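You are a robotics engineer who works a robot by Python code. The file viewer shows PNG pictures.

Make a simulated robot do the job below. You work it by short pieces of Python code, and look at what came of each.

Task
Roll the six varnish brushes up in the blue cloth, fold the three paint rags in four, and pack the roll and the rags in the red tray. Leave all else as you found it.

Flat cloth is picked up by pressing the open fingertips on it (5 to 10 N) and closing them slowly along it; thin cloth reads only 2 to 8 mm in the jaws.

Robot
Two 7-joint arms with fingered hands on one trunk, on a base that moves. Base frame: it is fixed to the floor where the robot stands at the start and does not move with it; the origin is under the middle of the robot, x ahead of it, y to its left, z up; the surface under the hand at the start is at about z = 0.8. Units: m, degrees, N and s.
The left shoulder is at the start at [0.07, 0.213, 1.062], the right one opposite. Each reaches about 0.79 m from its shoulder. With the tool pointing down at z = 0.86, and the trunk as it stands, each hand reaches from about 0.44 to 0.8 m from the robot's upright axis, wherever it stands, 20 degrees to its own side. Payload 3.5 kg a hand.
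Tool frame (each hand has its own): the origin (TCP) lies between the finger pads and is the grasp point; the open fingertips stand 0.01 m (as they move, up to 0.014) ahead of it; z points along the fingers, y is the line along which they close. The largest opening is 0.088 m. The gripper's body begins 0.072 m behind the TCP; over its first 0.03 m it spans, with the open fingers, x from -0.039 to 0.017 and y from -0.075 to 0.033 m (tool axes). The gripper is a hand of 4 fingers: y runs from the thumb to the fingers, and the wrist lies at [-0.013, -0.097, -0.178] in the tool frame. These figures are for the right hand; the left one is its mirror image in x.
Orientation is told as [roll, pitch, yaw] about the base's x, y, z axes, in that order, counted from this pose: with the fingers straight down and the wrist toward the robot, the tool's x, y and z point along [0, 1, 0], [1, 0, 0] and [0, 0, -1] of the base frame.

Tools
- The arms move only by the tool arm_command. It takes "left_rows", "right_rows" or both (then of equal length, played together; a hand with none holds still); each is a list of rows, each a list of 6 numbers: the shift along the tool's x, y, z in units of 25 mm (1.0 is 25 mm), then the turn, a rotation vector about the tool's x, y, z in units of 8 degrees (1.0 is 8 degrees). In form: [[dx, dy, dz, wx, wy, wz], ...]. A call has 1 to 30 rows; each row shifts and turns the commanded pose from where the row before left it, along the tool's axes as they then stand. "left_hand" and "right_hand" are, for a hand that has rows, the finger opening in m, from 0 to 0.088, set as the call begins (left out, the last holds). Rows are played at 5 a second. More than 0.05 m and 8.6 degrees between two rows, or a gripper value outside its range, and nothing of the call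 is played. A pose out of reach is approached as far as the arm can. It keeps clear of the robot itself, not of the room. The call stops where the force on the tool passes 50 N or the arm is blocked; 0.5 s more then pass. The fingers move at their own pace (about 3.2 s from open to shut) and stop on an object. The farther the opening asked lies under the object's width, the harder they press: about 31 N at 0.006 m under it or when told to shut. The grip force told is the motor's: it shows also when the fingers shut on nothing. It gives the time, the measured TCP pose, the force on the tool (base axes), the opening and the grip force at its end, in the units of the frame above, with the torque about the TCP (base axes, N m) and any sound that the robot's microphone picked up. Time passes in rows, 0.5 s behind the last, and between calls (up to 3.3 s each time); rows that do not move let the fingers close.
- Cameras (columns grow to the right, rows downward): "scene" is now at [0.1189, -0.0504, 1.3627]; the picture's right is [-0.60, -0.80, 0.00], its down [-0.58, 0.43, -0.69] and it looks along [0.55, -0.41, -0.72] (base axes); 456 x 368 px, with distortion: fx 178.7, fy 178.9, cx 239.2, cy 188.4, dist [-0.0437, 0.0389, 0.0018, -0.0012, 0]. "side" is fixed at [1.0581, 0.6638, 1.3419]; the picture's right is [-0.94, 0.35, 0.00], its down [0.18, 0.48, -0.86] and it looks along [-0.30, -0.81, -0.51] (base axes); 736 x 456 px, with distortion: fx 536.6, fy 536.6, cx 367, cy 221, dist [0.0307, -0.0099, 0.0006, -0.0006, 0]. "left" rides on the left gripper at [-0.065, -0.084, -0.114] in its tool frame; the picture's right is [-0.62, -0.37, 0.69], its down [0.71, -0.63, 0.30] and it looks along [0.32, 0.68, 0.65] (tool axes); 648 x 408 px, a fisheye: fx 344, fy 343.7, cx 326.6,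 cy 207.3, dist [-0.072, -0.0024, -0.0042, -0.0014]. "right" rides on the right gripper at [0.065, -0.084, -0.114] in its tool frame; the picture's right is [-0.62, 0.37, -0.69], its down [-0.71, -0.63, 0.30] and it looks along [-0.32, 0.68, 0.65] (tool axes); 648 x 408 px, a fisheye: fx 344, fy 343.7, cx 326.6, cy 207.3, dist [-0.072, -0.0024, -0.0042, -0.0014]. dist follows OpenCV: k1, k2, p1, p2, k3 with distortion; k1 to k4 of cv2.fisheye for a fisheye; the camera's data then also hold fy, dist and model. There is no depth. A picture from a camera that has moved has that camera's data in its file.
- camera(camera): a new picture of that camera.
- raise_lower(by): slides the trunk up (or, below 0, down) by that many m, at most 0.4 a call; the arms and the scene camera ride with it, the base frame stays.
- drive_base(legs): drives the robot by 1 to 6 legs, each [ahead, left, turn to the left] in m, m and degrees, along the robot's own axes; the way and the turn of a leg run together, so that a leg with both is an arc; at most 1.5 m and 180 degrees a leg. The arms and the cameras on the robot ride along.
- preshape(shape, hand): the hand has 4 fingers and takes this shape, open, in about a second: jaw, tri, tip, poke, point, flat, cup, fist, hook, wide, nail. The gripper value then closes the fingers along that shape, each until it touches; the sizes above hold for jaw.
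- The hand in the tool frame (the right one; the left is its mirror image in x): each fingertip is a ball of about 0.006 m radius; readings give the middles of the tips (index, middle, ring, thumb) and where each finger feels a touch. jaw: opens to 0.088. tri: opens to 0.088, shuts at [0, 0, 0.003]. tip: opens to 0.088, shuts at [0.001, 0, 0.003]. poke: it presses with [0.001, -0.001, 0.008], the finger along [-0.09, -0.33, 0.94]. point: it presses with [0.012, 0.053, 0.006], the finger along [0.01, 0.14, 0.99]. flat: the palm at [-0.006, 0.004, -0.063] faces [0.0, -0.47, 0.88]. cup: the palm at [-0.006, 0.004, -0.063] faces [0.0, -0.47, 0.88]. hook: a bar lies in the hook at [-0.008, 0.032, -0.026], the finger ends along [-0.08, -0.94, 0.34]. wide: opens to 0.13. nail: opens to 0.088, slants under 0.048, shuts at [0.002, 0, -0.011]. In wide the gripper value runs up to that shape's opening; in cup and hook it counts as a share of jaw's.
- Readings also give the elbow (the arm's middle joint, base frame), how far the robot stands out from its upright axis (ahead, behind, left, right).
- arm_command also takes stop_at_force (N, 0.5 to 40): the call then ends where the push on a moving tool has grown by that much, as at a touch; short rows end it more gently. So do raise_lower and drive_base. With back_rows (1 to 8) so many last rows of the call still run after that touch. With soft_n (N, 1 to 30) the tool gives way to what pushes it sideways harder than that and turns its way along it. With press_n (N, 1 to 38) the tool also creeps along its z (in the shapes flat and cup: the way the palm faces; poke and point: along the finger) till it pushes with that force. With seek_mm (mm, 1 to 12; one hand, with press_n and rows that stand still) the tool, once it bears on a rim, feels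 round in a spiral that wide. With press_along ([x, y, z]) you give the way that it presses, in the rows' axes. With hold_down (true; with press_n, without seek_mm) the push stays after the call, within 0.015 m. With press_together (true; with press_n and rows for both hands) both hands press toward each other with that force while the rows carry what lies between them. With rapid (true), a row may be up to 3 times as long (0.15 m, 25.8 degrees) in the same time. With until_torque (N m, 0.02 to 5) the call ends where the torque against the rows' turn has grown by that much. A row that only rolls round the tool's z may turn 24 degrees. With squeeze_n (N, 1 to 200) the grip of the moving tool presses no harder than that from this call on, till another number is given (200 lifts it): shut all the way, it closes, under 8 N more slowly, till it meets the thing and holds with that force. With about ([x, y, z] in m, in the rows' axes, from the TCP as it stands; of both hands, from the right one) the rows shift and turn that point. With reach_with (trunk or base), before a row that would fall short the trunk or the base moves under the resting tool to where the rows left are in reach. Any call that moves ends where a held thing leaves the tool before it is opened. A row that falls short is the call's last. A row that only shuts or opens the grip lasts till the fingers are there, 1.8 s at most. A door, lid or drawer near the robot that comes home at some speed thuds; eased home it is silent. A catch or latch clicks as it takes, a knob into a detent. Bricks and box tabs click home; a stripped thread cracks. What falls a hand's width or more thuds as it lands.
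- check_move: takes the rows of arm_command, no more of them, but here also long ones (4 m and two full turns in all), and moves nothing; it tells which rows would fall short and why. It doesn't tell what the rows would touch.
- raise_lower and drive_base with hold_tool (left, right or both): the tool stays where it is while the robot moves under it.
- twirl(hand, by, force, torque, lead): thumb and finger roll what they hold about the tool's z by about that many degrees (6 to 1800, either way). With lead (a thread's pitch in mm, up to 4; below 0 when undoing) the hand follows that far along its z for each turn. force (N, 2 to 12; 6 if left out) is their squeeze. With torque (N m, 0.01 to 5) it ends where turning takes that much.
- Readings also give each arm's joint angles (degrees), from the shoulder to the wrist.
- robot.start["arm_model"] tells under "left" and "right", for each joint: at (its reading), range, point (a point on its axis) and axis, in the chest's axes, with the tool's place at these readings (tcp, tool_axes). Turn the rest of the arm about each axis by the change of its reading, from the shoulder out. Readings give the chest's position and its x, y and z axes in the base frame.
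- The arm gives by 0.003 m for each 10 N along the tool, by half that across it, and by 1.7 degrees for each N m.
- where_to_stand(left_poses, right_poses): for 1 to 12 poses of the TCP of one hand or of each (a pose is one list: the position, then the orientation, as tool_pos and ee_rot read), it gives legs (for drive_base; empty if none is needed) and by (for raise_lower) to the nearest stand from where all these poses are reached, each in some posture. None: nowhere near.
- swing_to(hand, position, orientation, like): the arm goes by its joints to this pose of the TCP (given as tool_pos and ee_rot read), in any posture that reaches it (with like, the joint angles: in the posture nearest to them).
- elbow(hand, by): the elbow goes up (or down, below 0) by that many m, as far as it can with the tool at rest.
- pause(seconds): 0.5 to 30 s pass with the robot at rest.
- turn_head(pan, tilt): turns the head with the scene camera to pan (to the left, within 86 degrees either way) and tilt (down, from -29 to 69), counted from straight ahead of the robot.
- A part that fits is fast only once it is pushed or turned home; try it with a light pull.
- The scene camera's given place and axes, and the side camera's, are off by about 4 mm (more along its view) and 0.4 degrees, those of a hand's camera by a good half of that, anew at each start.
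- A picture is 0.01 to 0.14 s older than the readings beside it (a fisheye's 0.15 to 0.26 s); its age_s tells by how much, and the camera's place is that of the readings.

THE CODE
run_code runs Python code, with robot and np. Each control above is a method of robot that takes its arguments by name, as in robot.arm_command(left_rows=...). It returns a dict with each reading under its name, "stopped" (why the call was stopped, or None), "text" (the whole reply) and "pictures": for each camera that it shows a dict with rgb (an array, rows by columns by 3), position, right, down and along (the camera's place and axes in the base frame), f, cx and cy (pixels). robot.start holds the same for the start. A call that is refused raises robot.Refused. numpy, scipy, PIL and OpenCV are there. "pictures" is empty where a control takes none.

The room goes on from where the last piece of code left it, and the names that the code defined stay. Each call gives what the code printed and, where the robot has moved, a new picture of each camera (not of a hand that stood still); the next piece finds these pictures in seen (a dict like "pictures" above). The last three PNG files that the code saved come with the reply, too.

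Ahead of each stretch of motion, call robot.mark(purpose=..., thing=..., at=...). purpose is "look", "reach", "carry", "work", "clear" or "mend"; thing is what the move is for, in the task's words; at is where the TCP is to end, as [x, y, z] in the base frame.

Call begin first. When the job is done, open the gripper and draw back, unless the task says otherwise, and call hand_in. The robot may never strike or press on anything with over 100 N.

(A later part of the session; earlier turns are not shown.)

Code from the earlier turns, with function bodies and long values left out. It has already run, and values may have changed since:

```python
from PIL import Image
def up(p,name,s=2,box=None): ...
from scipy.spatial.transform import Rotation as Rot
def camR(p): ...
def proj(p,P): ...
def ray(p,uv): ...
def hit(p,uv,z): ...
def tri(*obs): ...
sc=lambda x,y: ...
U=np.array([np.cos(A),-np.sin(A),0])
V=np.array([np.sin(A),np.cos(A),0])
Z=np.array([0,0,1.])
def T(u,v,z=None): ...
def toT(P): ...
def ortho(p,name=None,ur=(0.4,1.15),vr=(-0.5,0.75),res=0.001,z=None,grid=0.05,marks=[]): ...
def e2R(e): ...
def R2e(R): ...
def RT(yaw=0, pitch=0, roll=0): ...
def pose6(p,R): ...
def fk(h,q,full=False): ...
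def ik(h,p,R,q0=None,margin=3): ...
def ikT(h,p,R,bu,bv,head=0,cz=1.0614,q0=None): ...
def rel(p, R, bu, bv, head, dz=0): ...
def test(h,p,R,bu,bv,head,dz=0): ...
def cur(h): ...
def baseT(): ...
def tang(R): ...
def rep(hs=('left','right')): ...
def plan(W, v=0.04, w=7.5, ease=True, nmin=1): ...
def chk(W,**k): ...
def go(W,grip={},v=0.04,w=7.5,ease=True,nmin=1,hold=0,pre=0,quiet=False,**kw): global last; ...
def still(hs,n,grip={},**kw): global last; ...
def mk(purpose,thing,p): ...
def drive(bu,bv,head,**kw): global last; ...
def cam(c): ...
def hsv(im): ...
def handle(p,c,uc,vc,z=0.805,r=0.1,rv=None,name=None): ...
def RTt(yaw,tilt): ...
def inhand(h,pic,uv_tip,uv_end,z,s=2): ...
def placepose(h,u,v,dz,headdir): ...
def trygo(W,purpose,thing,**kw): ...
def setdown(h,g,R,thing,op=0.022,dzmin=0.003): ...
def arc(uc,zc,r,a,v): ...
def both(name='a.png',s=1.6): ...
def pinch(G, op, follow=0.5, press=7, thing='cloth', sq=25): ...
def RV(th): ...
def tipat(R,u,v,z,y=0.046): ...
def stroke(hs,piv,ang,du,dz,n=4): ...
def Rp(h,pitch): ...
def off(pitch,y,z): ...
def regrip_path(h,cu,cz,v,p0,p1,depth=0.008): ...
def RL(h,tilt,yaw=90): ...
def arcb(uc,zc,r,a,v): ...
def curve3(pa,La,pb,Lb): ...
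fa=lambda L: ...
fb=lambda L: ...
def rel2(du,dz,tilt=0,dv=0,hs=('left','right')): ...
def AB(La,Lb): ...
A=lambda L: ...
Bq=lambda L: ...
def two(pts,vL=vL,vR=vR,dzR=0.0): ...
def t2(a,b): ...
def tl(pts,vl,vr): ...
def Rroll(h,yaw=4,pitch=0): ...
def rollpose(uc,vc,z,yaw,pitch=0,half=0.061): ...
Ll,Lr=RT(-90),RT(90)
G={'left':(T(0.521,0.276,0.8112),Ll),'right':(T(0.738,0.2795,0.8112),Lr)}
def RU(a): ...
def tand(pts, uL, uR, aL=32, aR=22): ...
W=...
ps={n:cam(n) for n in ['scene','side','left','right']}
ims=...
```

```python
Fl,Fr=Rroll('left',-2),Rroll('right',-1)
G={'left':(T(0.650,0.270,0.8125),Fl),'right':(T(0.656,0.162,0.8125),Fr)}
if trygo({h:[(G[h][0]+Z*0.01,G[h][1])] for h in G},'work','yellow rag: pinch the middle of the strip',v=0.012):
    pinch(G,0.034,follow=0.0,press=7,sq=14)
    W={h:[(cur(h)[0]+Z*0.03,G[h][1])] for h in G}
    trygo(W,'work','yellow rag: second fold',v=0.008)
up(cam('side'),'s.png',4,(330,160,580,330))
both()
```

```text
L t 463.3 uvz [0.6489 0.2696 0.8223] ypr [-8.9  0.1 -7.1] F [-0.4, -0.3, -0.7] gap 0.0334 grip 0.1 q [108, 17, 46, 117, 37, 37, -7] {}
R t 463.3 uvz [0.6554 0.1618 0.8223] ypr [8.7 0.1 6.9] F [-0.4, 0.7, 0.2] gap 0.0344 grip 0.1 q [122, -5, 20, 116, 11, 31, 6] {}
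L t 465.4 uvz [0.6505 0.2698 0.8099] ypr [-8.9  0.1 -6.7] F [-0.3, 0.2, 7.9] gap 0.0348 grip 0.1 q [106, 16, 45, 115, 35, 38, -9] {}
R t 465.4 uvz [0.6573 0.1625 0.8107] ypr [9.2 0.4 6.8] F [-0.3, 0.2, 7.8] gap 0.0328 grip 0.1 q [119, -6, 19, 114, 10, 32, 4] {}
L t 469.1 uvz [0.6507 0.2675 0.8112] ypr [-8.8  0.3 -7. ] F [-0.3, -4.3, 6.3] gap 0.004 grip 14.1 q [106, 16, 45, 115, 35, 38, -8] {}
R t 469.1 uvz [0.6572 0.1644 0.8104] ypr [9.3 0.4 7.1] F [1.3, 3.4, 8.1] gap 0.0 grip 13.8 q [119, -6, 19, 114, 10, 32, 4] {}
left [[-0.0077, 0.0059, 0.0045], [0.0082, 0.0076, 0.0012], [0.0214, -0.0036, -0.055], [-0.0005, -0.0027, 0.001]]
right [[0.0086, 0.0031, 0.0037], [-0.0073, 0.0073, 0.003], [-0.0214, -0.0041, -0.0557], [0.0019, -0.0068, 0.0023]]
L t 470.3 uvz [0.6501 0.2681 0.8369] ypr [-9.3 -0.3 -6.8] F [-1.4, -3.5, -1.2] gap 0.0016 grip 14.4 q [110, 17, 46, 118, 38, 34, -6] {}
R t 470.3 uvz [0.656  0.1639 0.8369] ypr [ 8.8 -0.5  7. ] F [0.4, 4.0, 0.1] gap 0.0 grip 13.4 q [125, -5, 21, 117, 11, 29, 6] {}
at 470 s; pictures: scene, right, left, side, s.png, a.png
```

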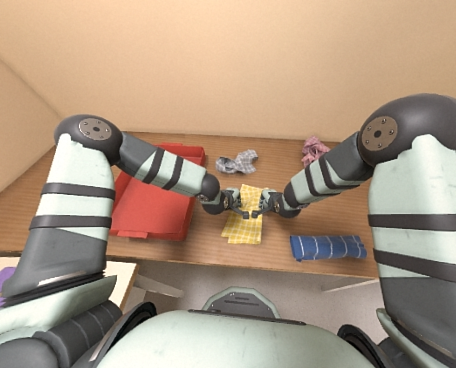

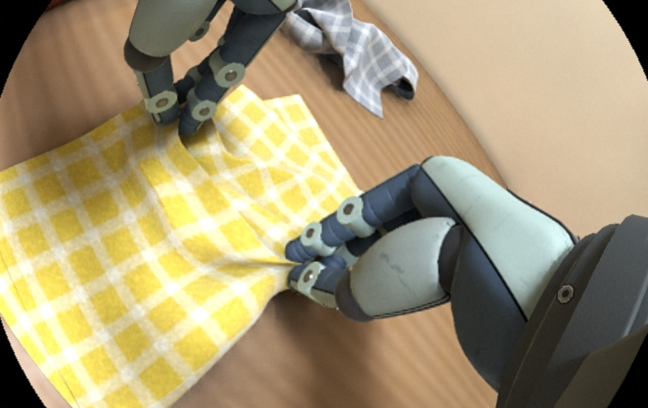

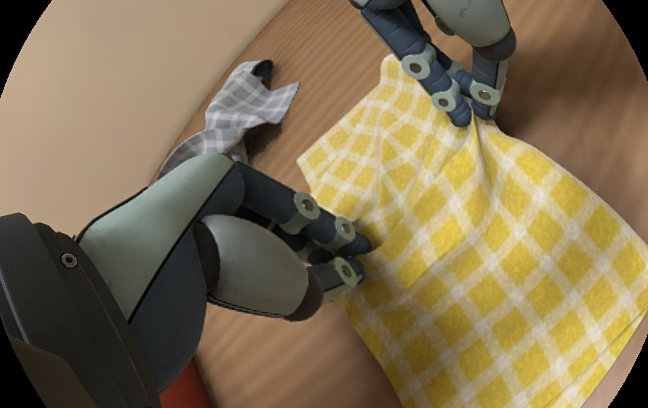

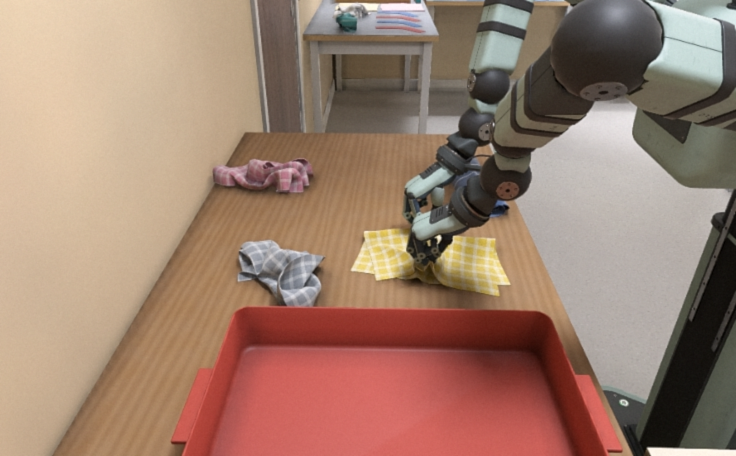

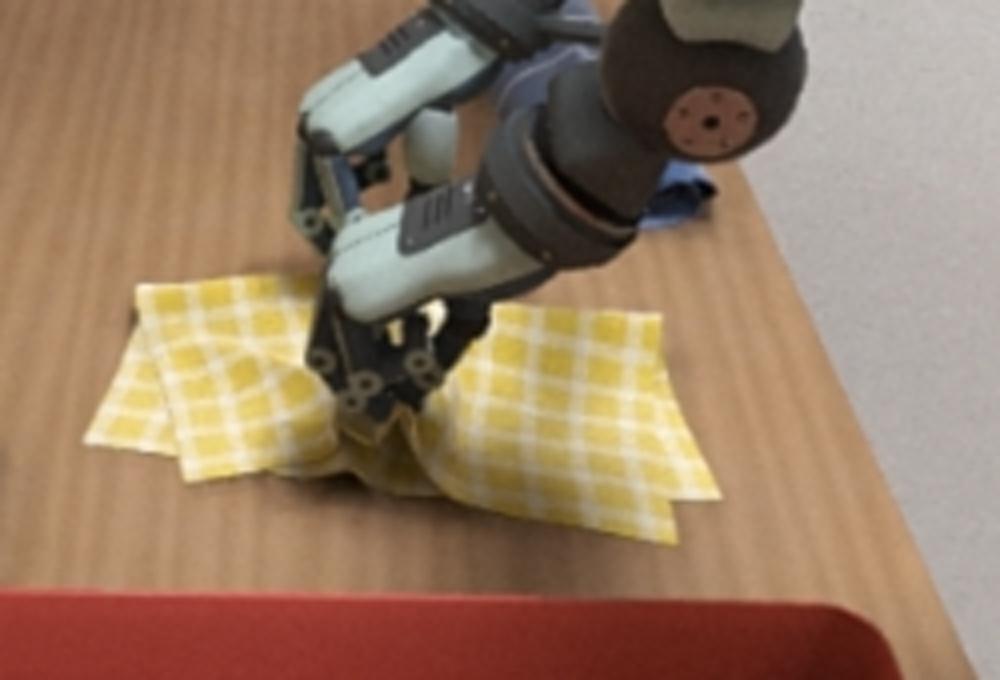

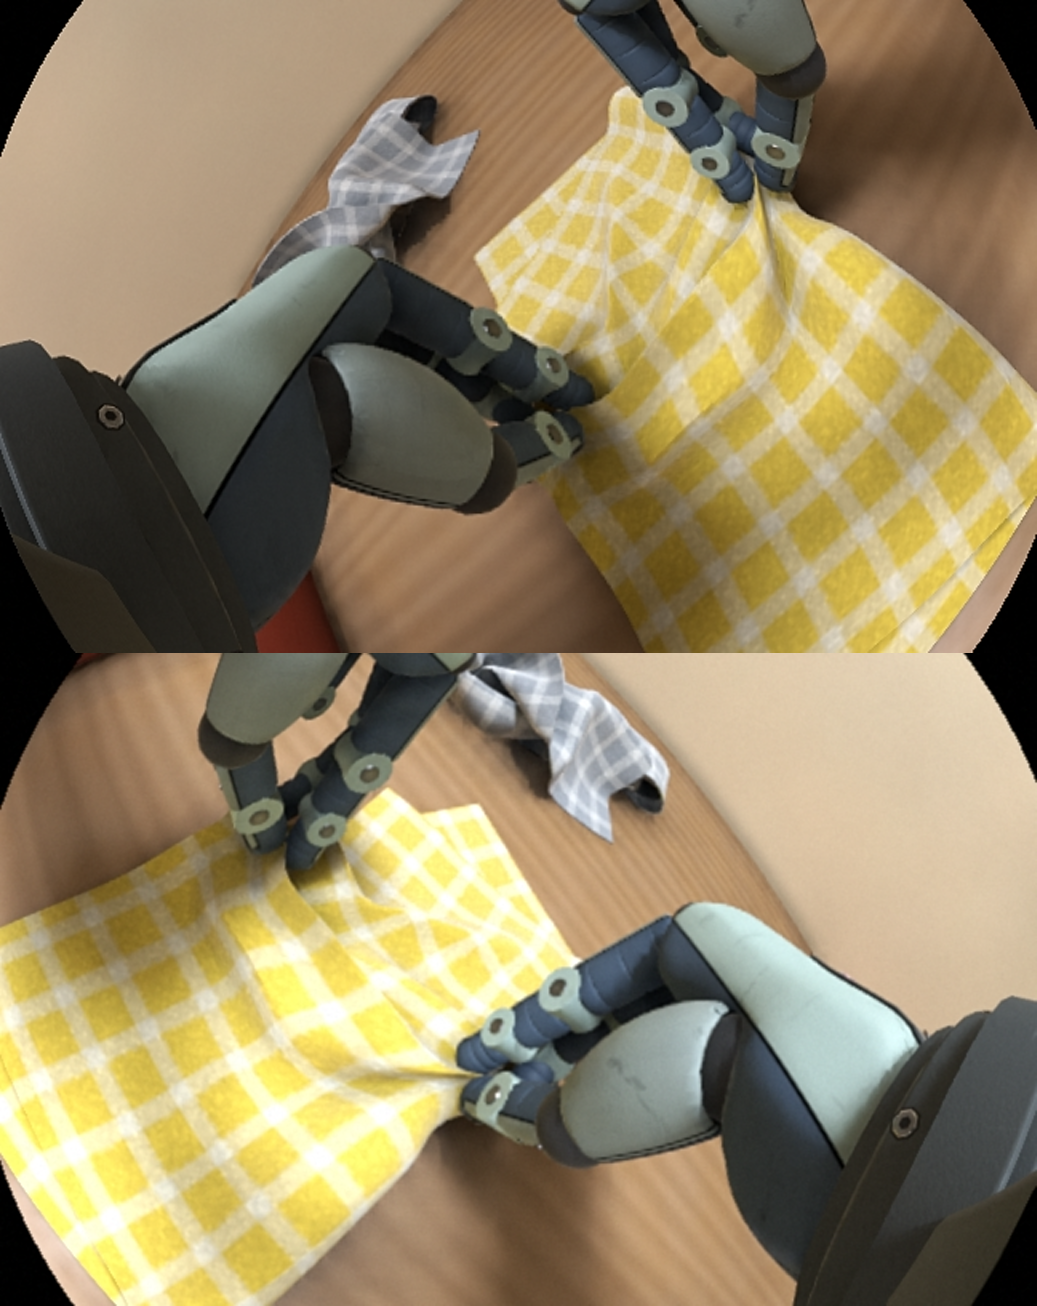

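```python
ps={n:cam(n) for n in ['scene','side','left','right']}
sd=ps['side']
for q in [(85,440),(175,455),(270,473),(345,472),(370,487),(450,497),(720,497),(185,480),(677,543)]:
    print(q,np.round(toT(hit(sd,(330+q[0]/4,160+q[1]/4),0.80)),3))
up(sd,'s.png',10,(385,245,465,295))
ims=[ortho(ps[n],None,ur=(0.48,0.84),vr=(0.11,0.35),res=0.0006,z=0.801,grid=0.02) for n in ('left','right','side','scene')]
Image.fromarray(np.hstack(ims)).save('o.png')
up(ps['right'],'r.png',4,(90,20,330,220))
```

```text
(85, 440) [0.785 0.252 0.8  ]
(175, 455) [0.746 0.262 0.8  ]
(270, 473) [0.706 0.274 0.8  ]
(345, 472) [0.675 0.273 0.8  ]
(370, 487) [0.665 0.283 0.8  ]
(450, 497) [0.632 0.289 0.8  ]
(720, 497) [0.521 0.286 0.8  ]
(185, 480) [0.742 0.28  0.8  ]
(677, 543) [0.544 0.317 0.8  ]
at 470 s; pictures: s.png, o.png, r.png
```

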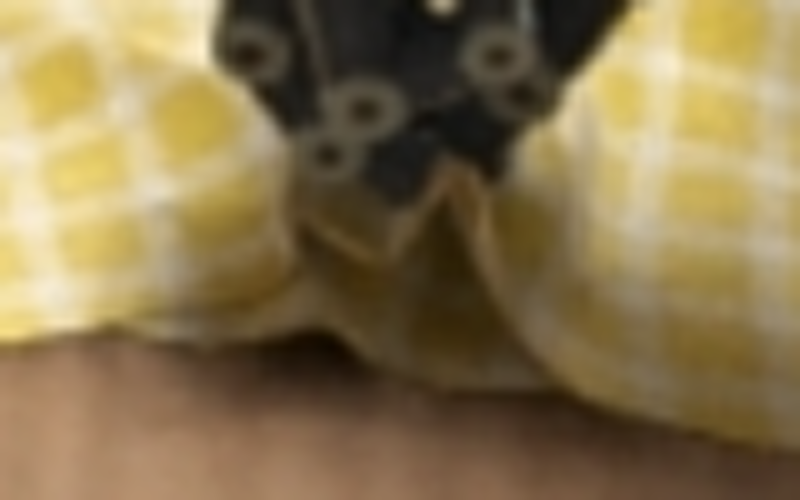

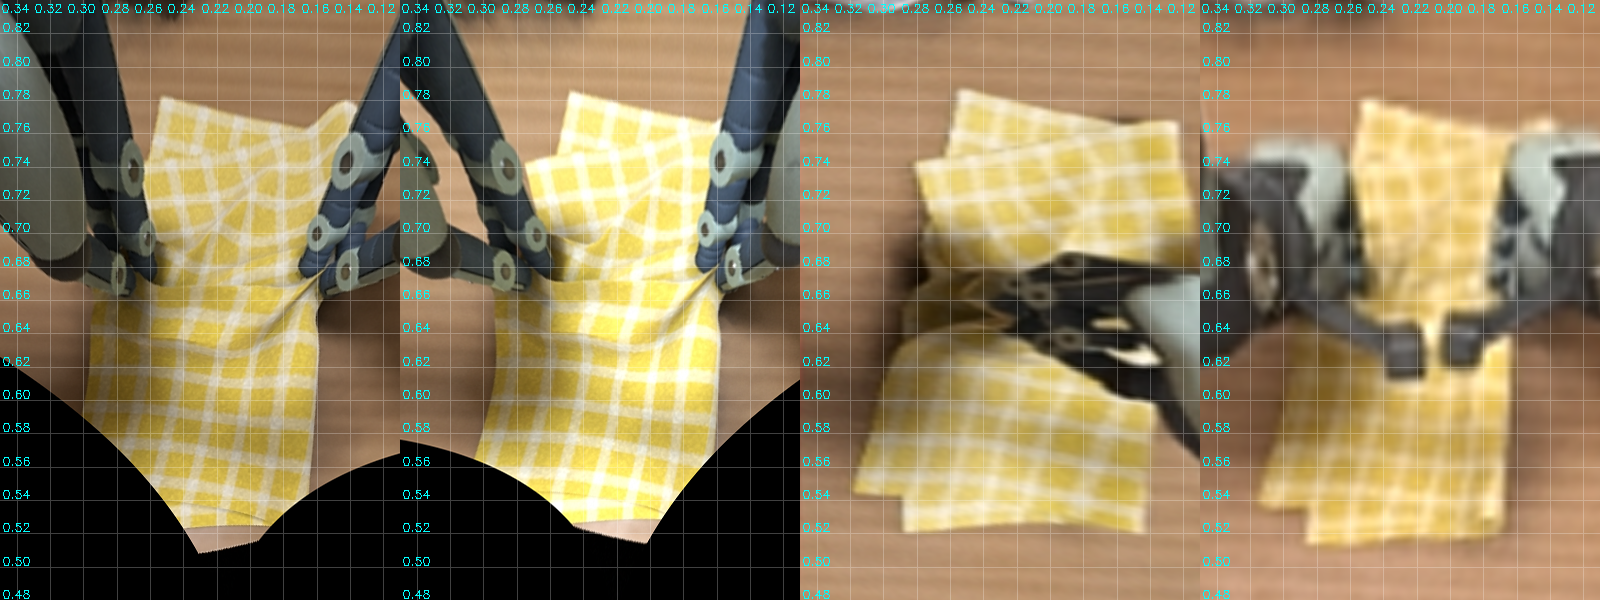

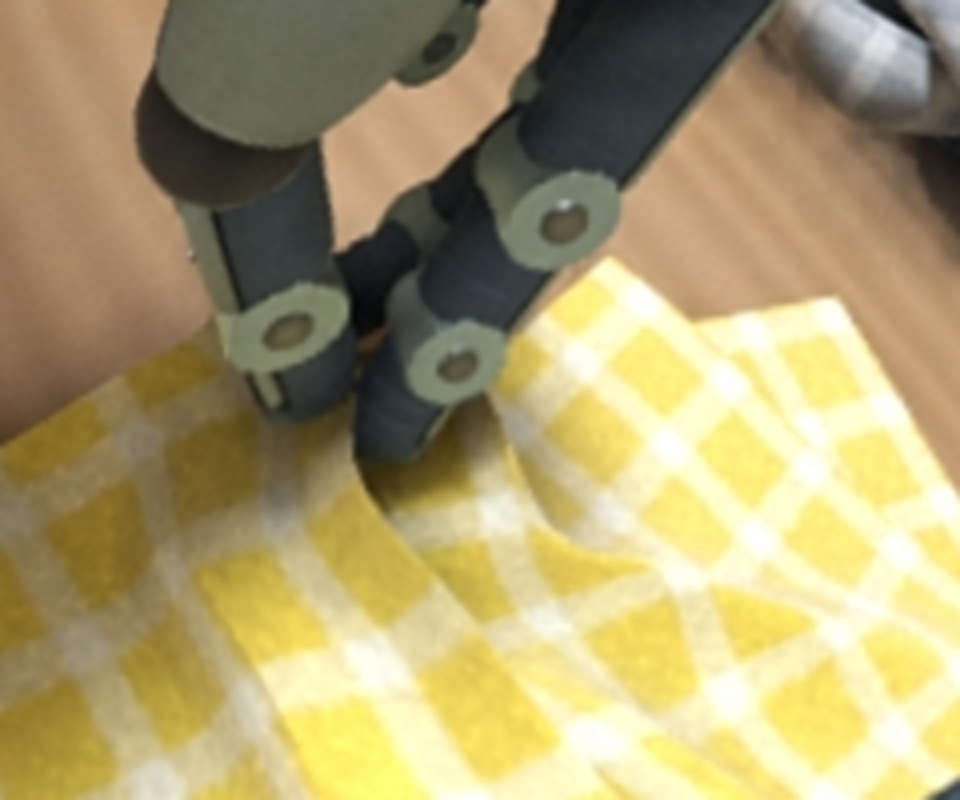

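```python
p,R=cur('left')
Rlean=RU(-18)@R
print(toT(Rlean[:,2]))
W={'left':[(p-V*0.016+Z*0.006,RU(-10)@R),(p-V*0.032+Z*0.004,Rlean)]}
trygo(W,'mend','yellow rag: bare the lower layer',v=0.006)
ps={n:cam(n) for n in ['scene','side','left','right']}
up(ps['side'],'s.png',8,(365,230,485,305))
both()
```

```text
[-0.0243 -0.4172 -0.9085]
L t 472.1 uvz [0.6509 0.238  0.8409] ypr [ -9.    2.2 -24.5] F [-0.8, 0.4, -0.7] gap 0.0 grip 13.7 q [104, 27, 45, 118, 14, 36, -21] {}
at 472 s; pictures: scene, left, side, s.png, a.png
```

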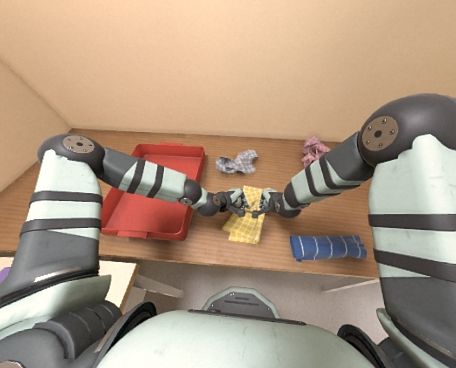

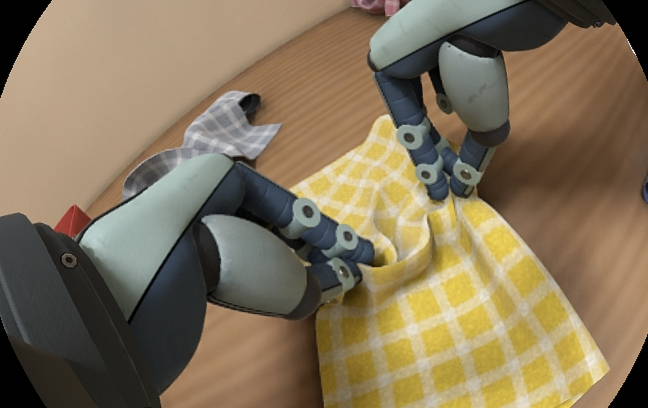

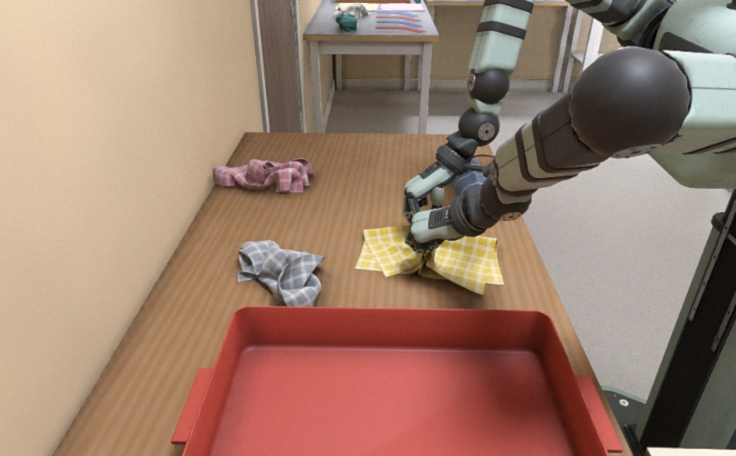

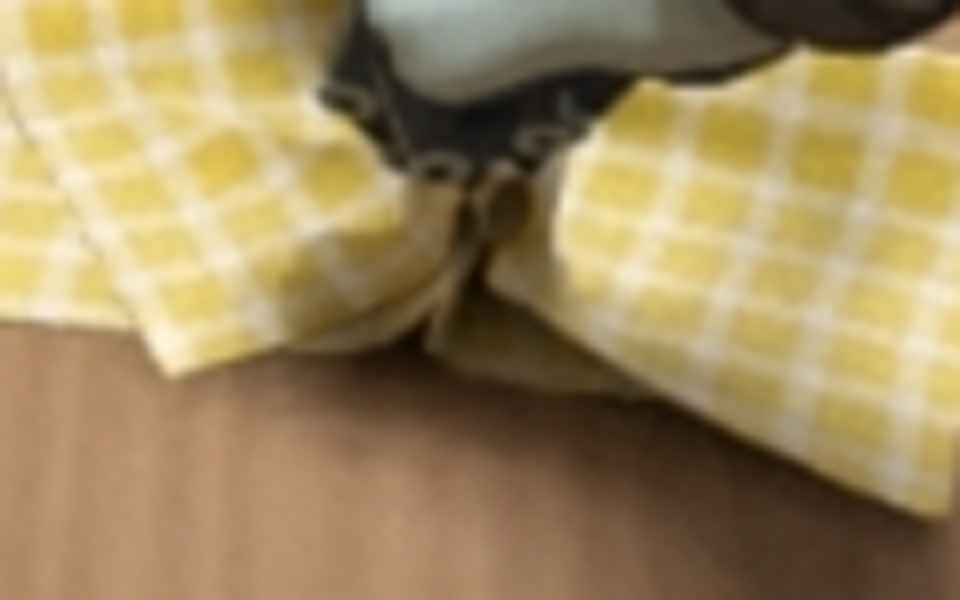

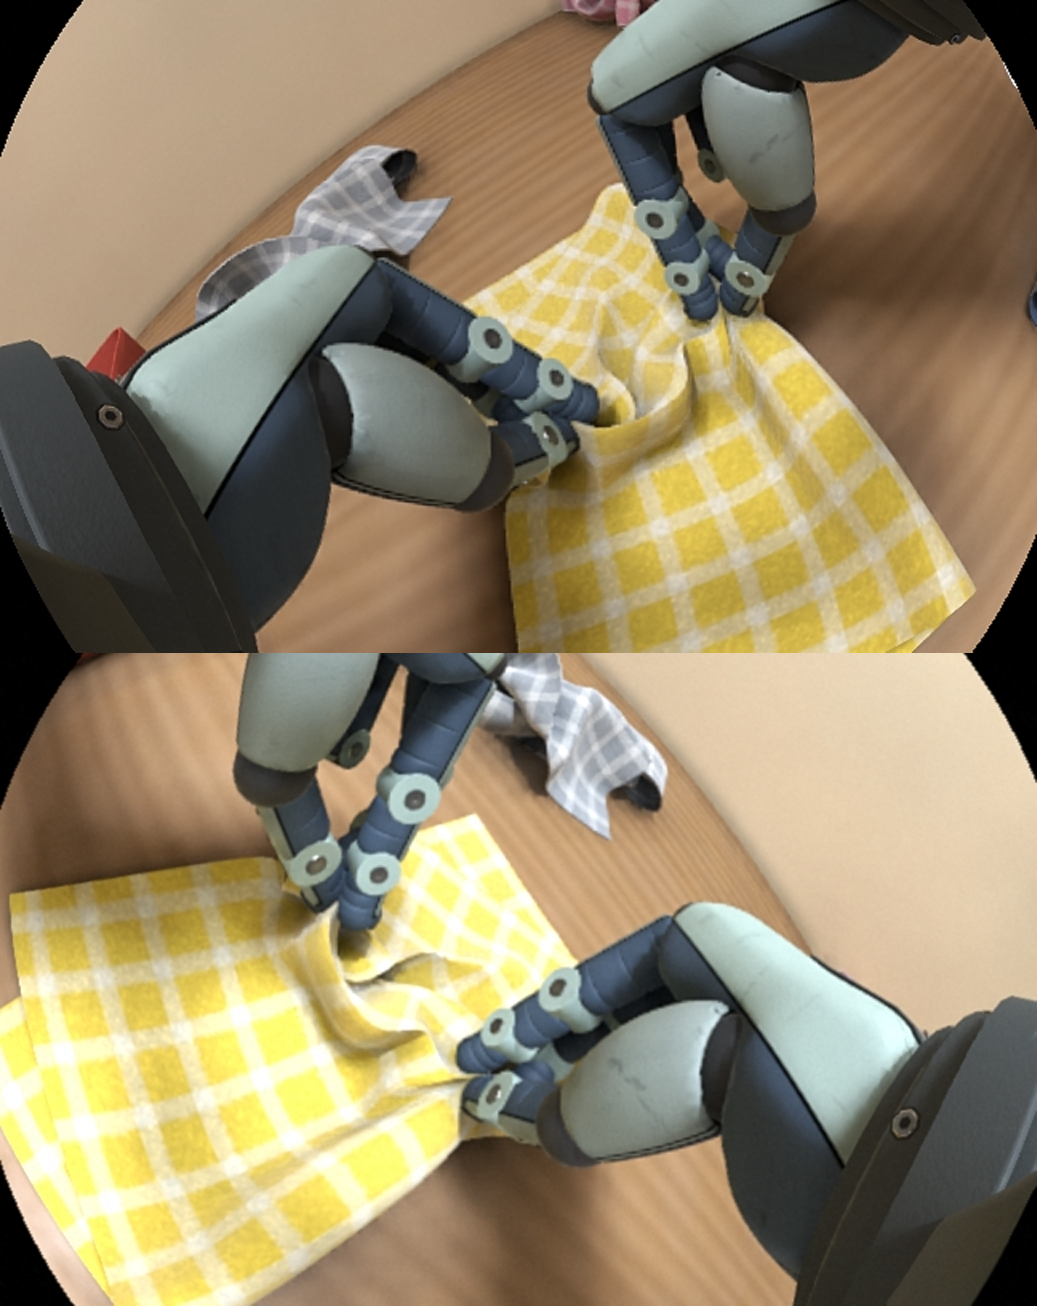

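```python
W={'left':[(T(0.654,0.252,0.858),RU(-8)@Fl),(T(0.657,0.266,0.872),Fl)],'right':[(T(0.657,0.164,0.852),Fr),(T(0.658,0.164,0.867),Fr)]}
trygo(W,'mend','yellow rag: raise both layers into a ridge',v=0.007)
ps={n:cam(n) for n in ['scene','side','left','right']}
up(ps['side'],'s.png',8,(365,220,495,305))
both()
```

```text
L t 474.0 uvz [0.6566 0.264  0.8723] ypr [-9.   0.3 -7.1] F [-2.1, -3.7, -1.2] gap 0.0 grip 14.0 q [116, 18, 49, 119, 42, 30, -3] {}
R t 474.0 uvz [0.6577 0.1657 0.8671] ypr [ 9.3 -0.   7. ] F [0.6, 4.4, 0.7] gap 0.0 grip 14.2 q [130, -4, 22, 120, 12, 26, 6] {}
at 474 s; pictures: scene, right, left, side, s.png, a.png
```

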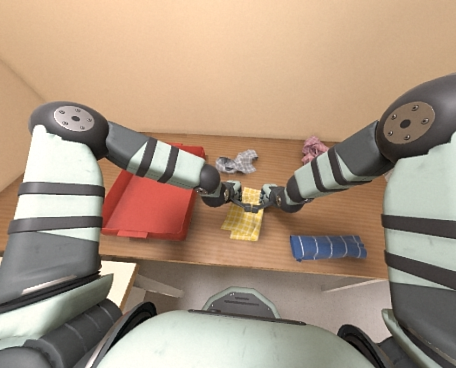

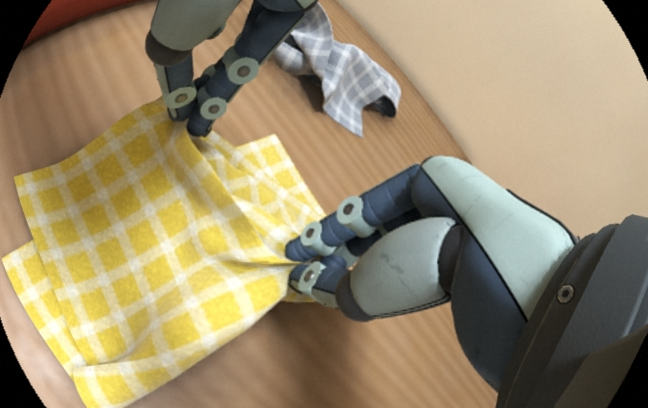

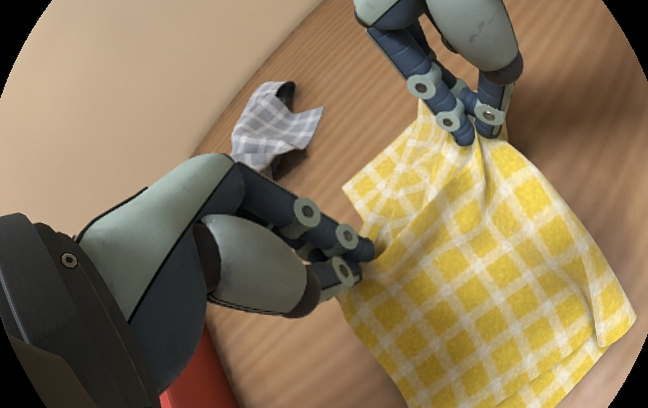

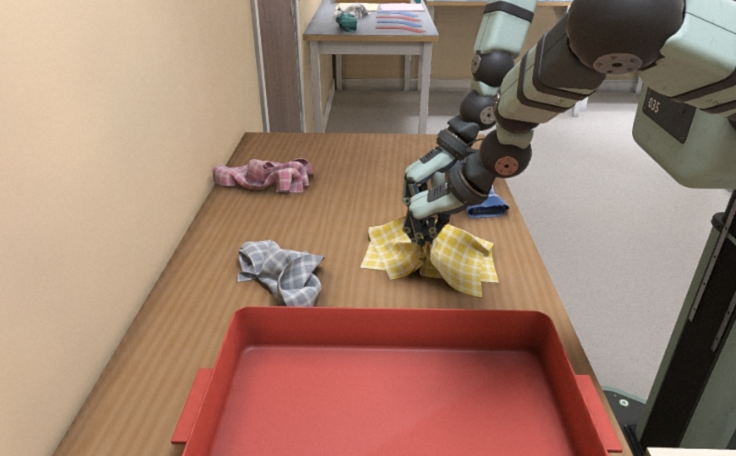

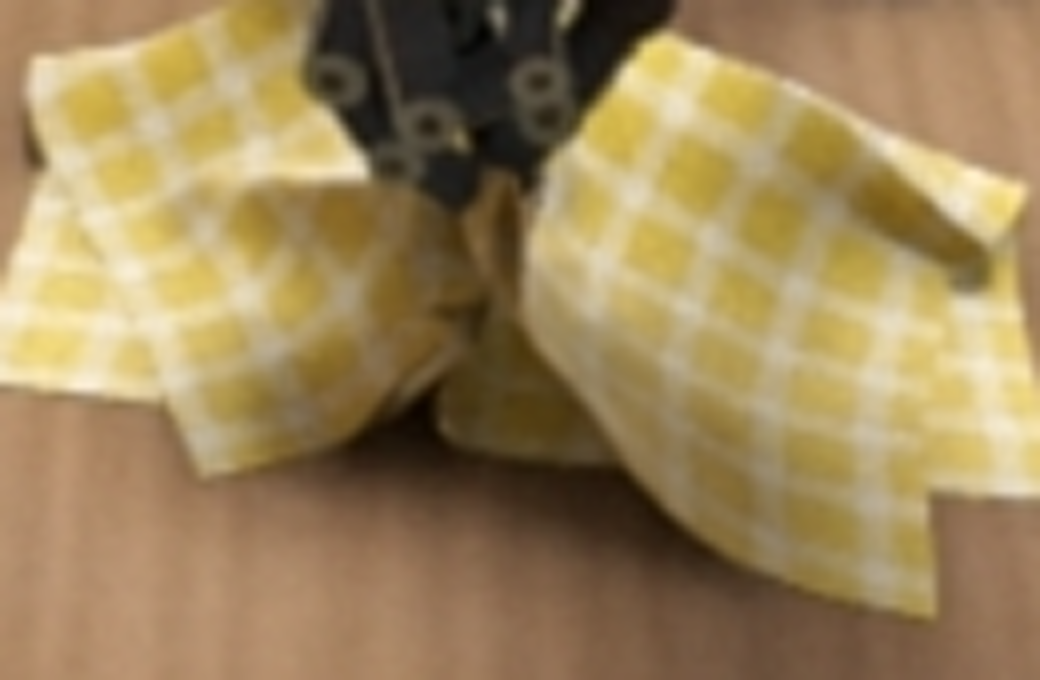

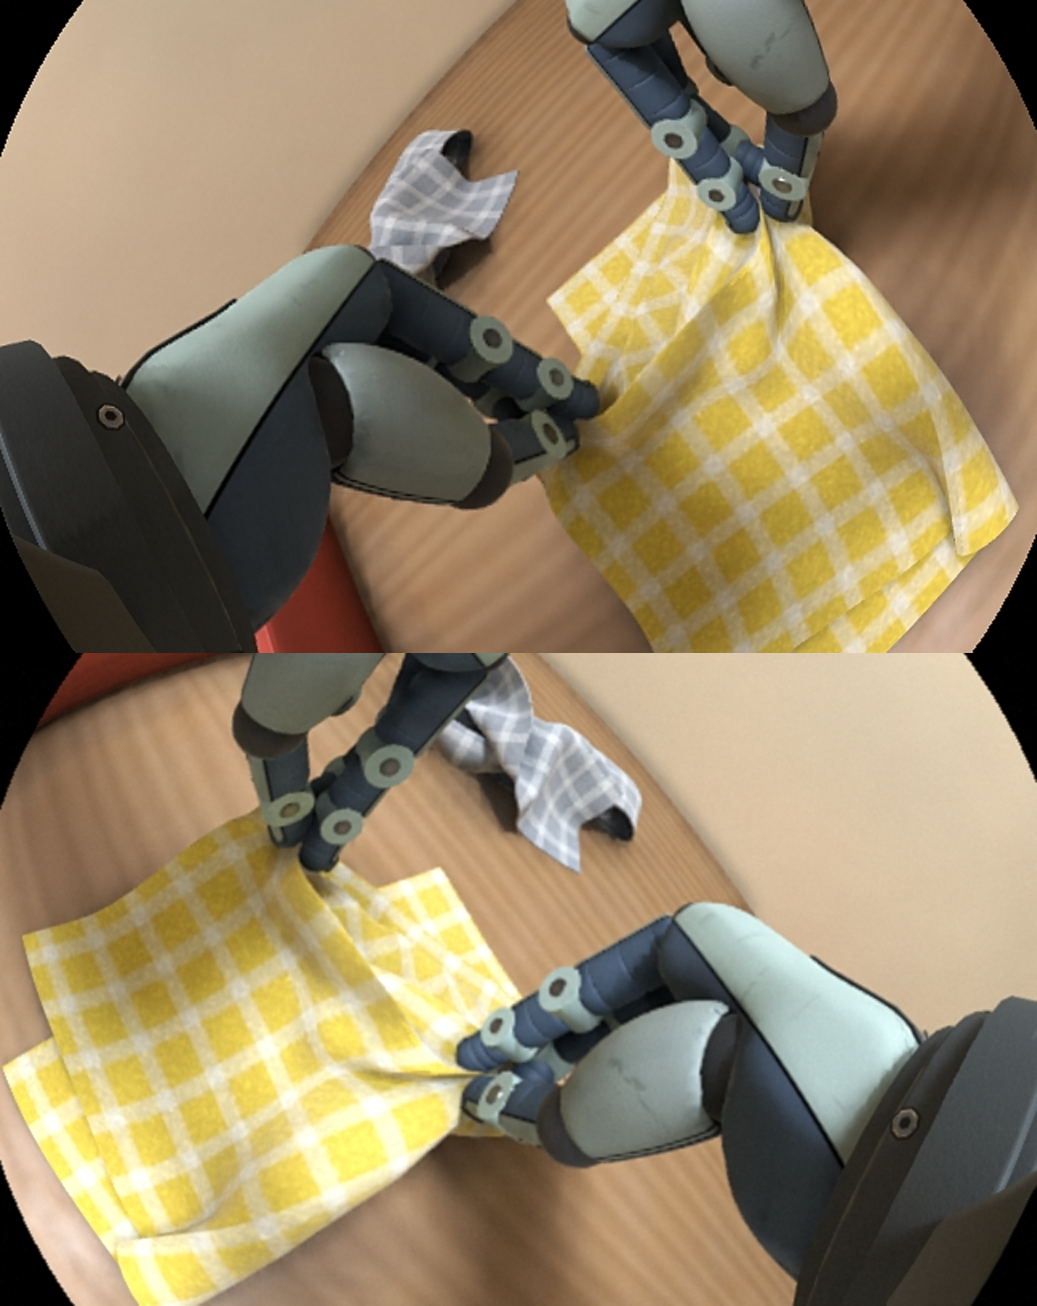

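```python
W={'left':[(T(0.650,0.250,0.862),RU(-8)@Fl),(T(0.642,0.240,0.850),RU(-15)@Fl)],'right':[(T(0.658,0.164,0.860),Fr),(T(0.658,0.164,0.852),Fr)]}
trygo(W,'mend','yellow rag: bare the lower ridge',v=0.007)
up(cam('side'),'s0.png',8,(365,220,495,305))
p,R=cur('left')
W={'left':[(p+Z*0.004,R),(p+Z*0.03+V*0.02,R),(T(0.66,0.30,0.875),RU(-8)@Fl)]}
trygo(W,'mend','yellow rag: grip the lower ridge',grip={'left':0.02},v=[0.0013,0.012,0.015],ease=False)
ps={n:cam(n) for n in ['scene','side','left','right']}
up(ps['side'],'s.png',8,(365,220,495,305))
both()
```

```text
L t 475.7 uvz [0.642 0.242 0.85 ] ypr [ -8.6   2.  -21.9] F [-0.5, 0.1, -0.8] gap 0.0 grip 14.0 q [107, 26, 46, 121, 21, 38, -16] {}
R t 475.7 uvz [0.6584 0.1629 0.8519] ypr [ 8.8 -0.1  7. ] F [-0.7, 0.8, 0.2] gap 0.0 grip 14.0 q [128, -4, 21, 118, 11, 28, 6] {}
L t 479.0 uvz [0.6599 0.2995 0.8744] ypr [ -8.8   1.2 -15. ] F [-0.4, -0.2, -0.9] gap 0.0206 grip 0.0 q [115, 32, 44, 122, 28, 30, -18] {}
at 479 s; pictures: scene, right, left, side, s0.png, s.png, a.png
```

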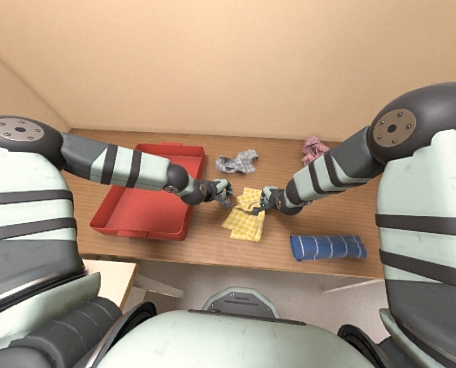

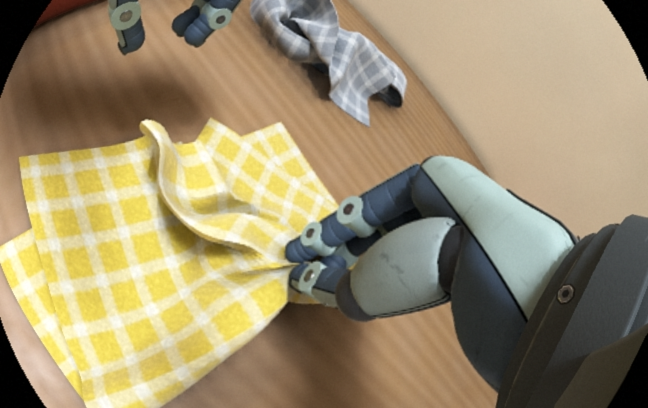

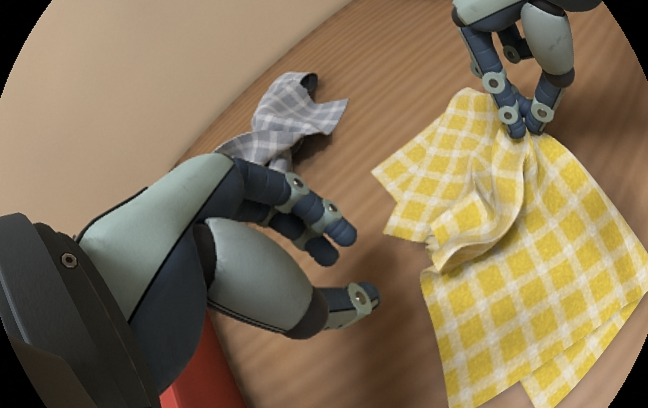

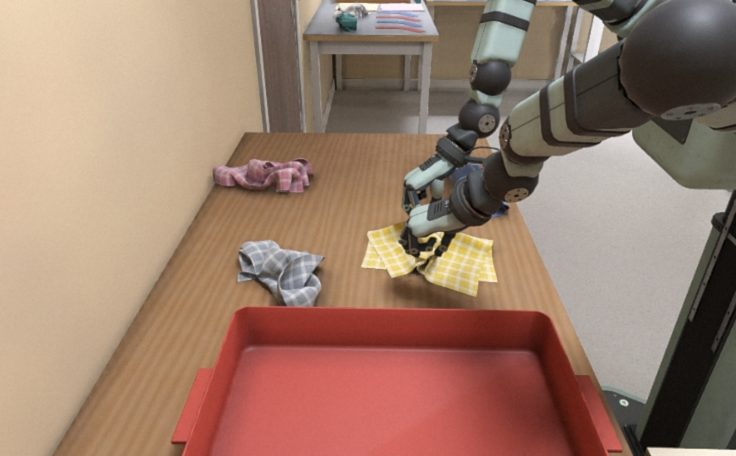

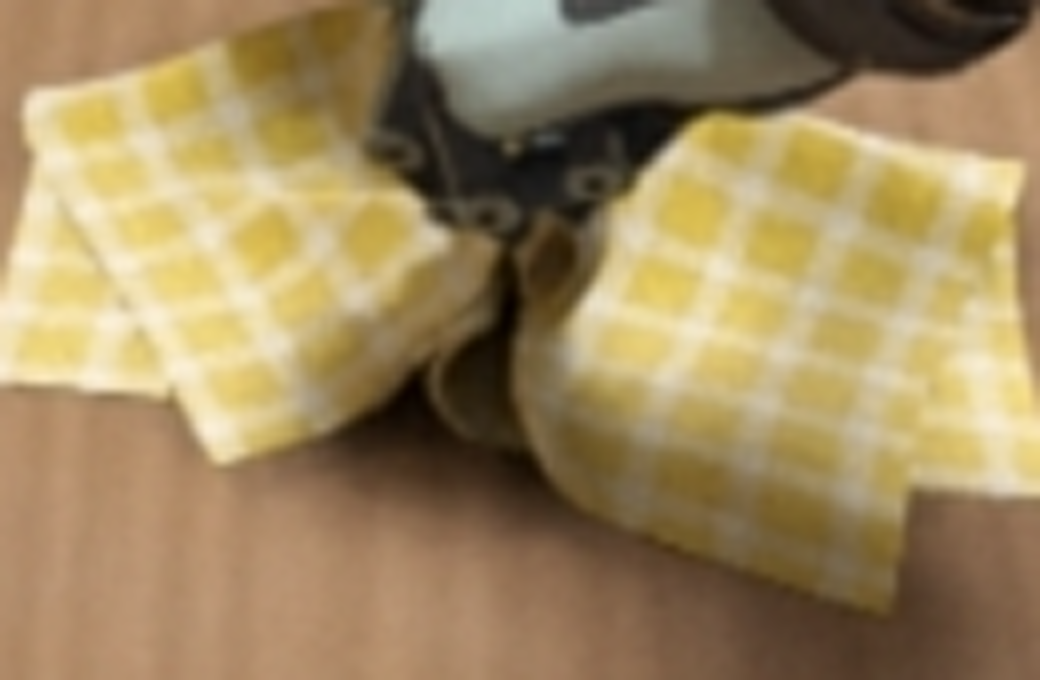

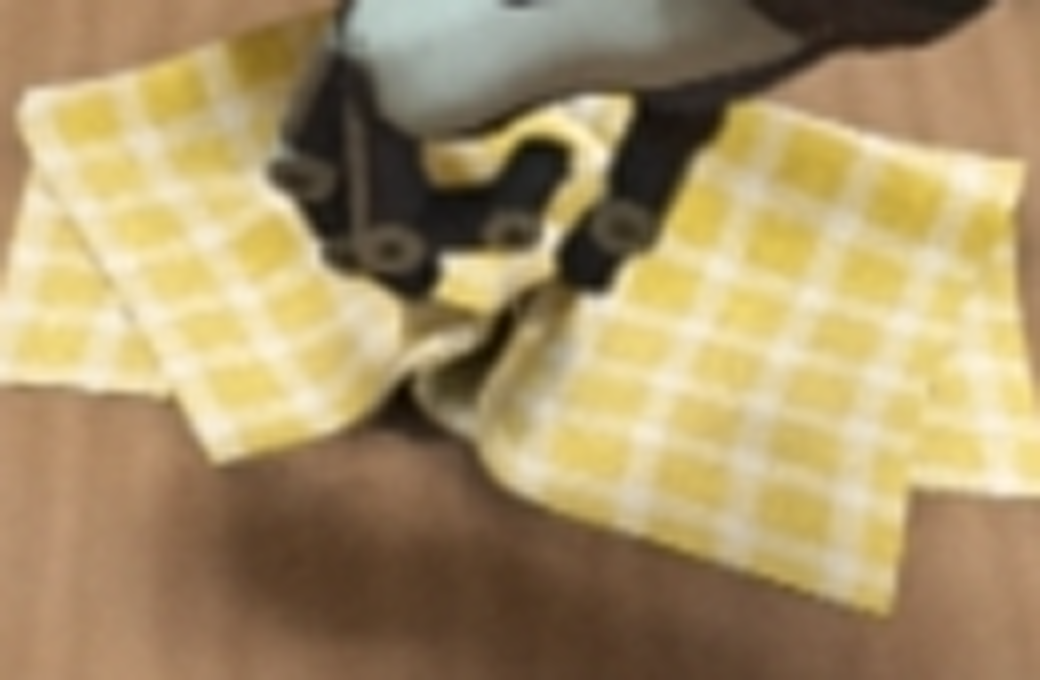

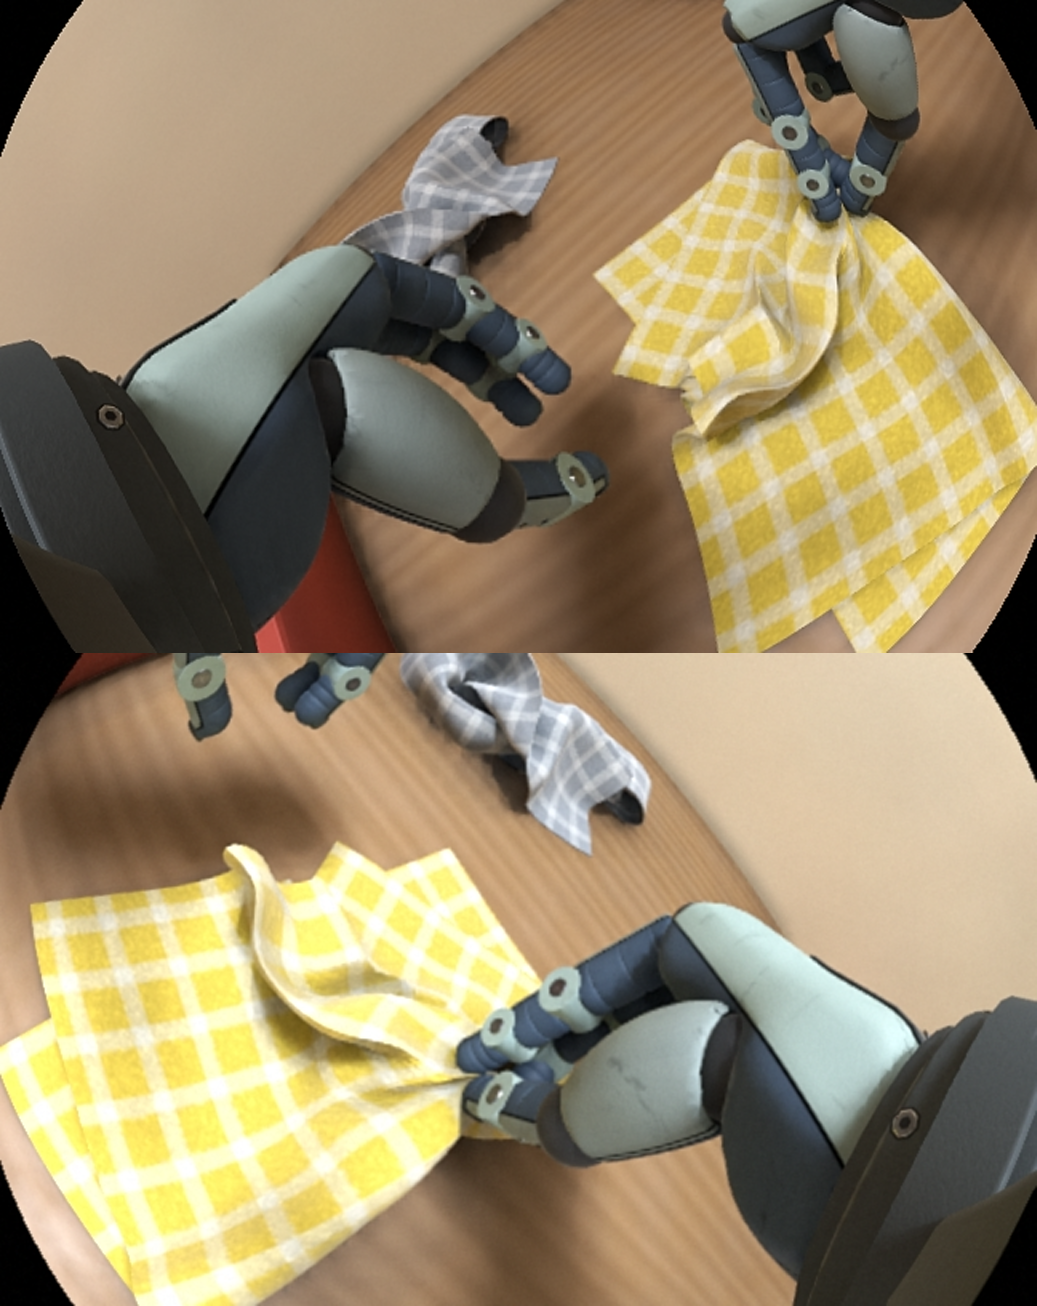

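```python
pl,pr,sd=ps['left'],ps['right'],ps['side']
print(t2((703,432),(232,850)))
S=lambda x,y:(365+x/8,220+y/8)
r=tri((pl,(703/1.6,432/1.6)),(sd,S(545,290)));print(toT(r[0]),r[1])
r=tri((pl,(676/1.6,440/1.6)),(sd,S(482,420)));print('near neck',toT(r[0]),r[1])
r=tri((pl,(683/1.6,385/1.6)),(sd,S(405,370)));print('far neck',toT(r[0]),r[1])
for v in (0.255,0.265,0.275):
    o=sd['position'];d=ray(sd,S(510,318));d=np.array(d);
    try:
        t=(v-toT(np.array(o))[1])/(d@V);print(v,toT(np.array(o)+d*t))
    except Exception as e: print(e,ray(sd,S(510,318)))
up(pl,'l.png',6,(370,170,540,320))
```

```text
(array([0.6452, 0.2667, 0.8392]), array([0.0028, 0.0028]))
[0.6457 0.2661 0.8381] [np.float64(0.002885220775020719), np.float64(0.0028852207750206986)]
near neck [0.6603 0.2744 0.8127] [np.float64(7.829930303599127e-05), np.float64(7.82993030359598e-05)]
far neck [0.6753 0.2572 0.8129] [np.float64(0.00020687402280810367), np.float64(0.00020687402280798)]
0.255 [0.6538 0.255  0.8253]
0.265 [0.655  0.265  0.8322]
0.275 [0.6561 0.275  0.839 ]
at 479 s; pictures: l.png
```

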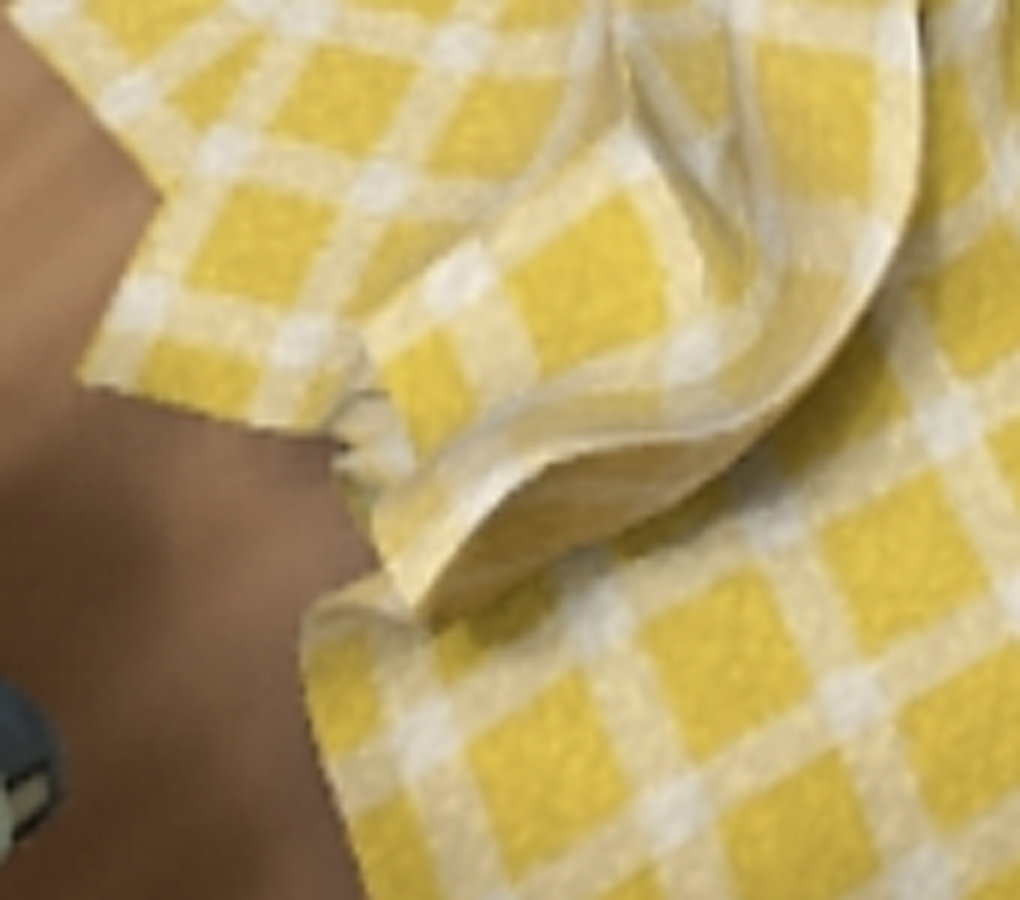

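```python
rep()
```

```text
L t 479.0 uvz [0.6599 0.2995 0.8744] ypr [ -8.8   1.2 -15. ] F [-0.4, -0.2, -0.9] gap 0.0206 grip 0.0 q [115, 32, 44, 122, 28, 30, -18] {}
R t 479.0 uvz [0.6585 0.1631 0.852 ] ypr [ 8.8 -0.1  7. ] F [-0.7, 0.7, 0.2] gap 0.0 grip 13.8 q [128, -4, 21, 118, 11, 27, 6] {}
at 479 s; pictures: none, as the robot has not moved
```

```python
pl=cam('left');pr=cam('right');ps=cam('side');pc=cam('scene')
both('a.png')
up(ps,'b.png',2)
up(pc,'c.png',3)
```

```text
at 479 s; pictures: a.png, b.png, c.png
```

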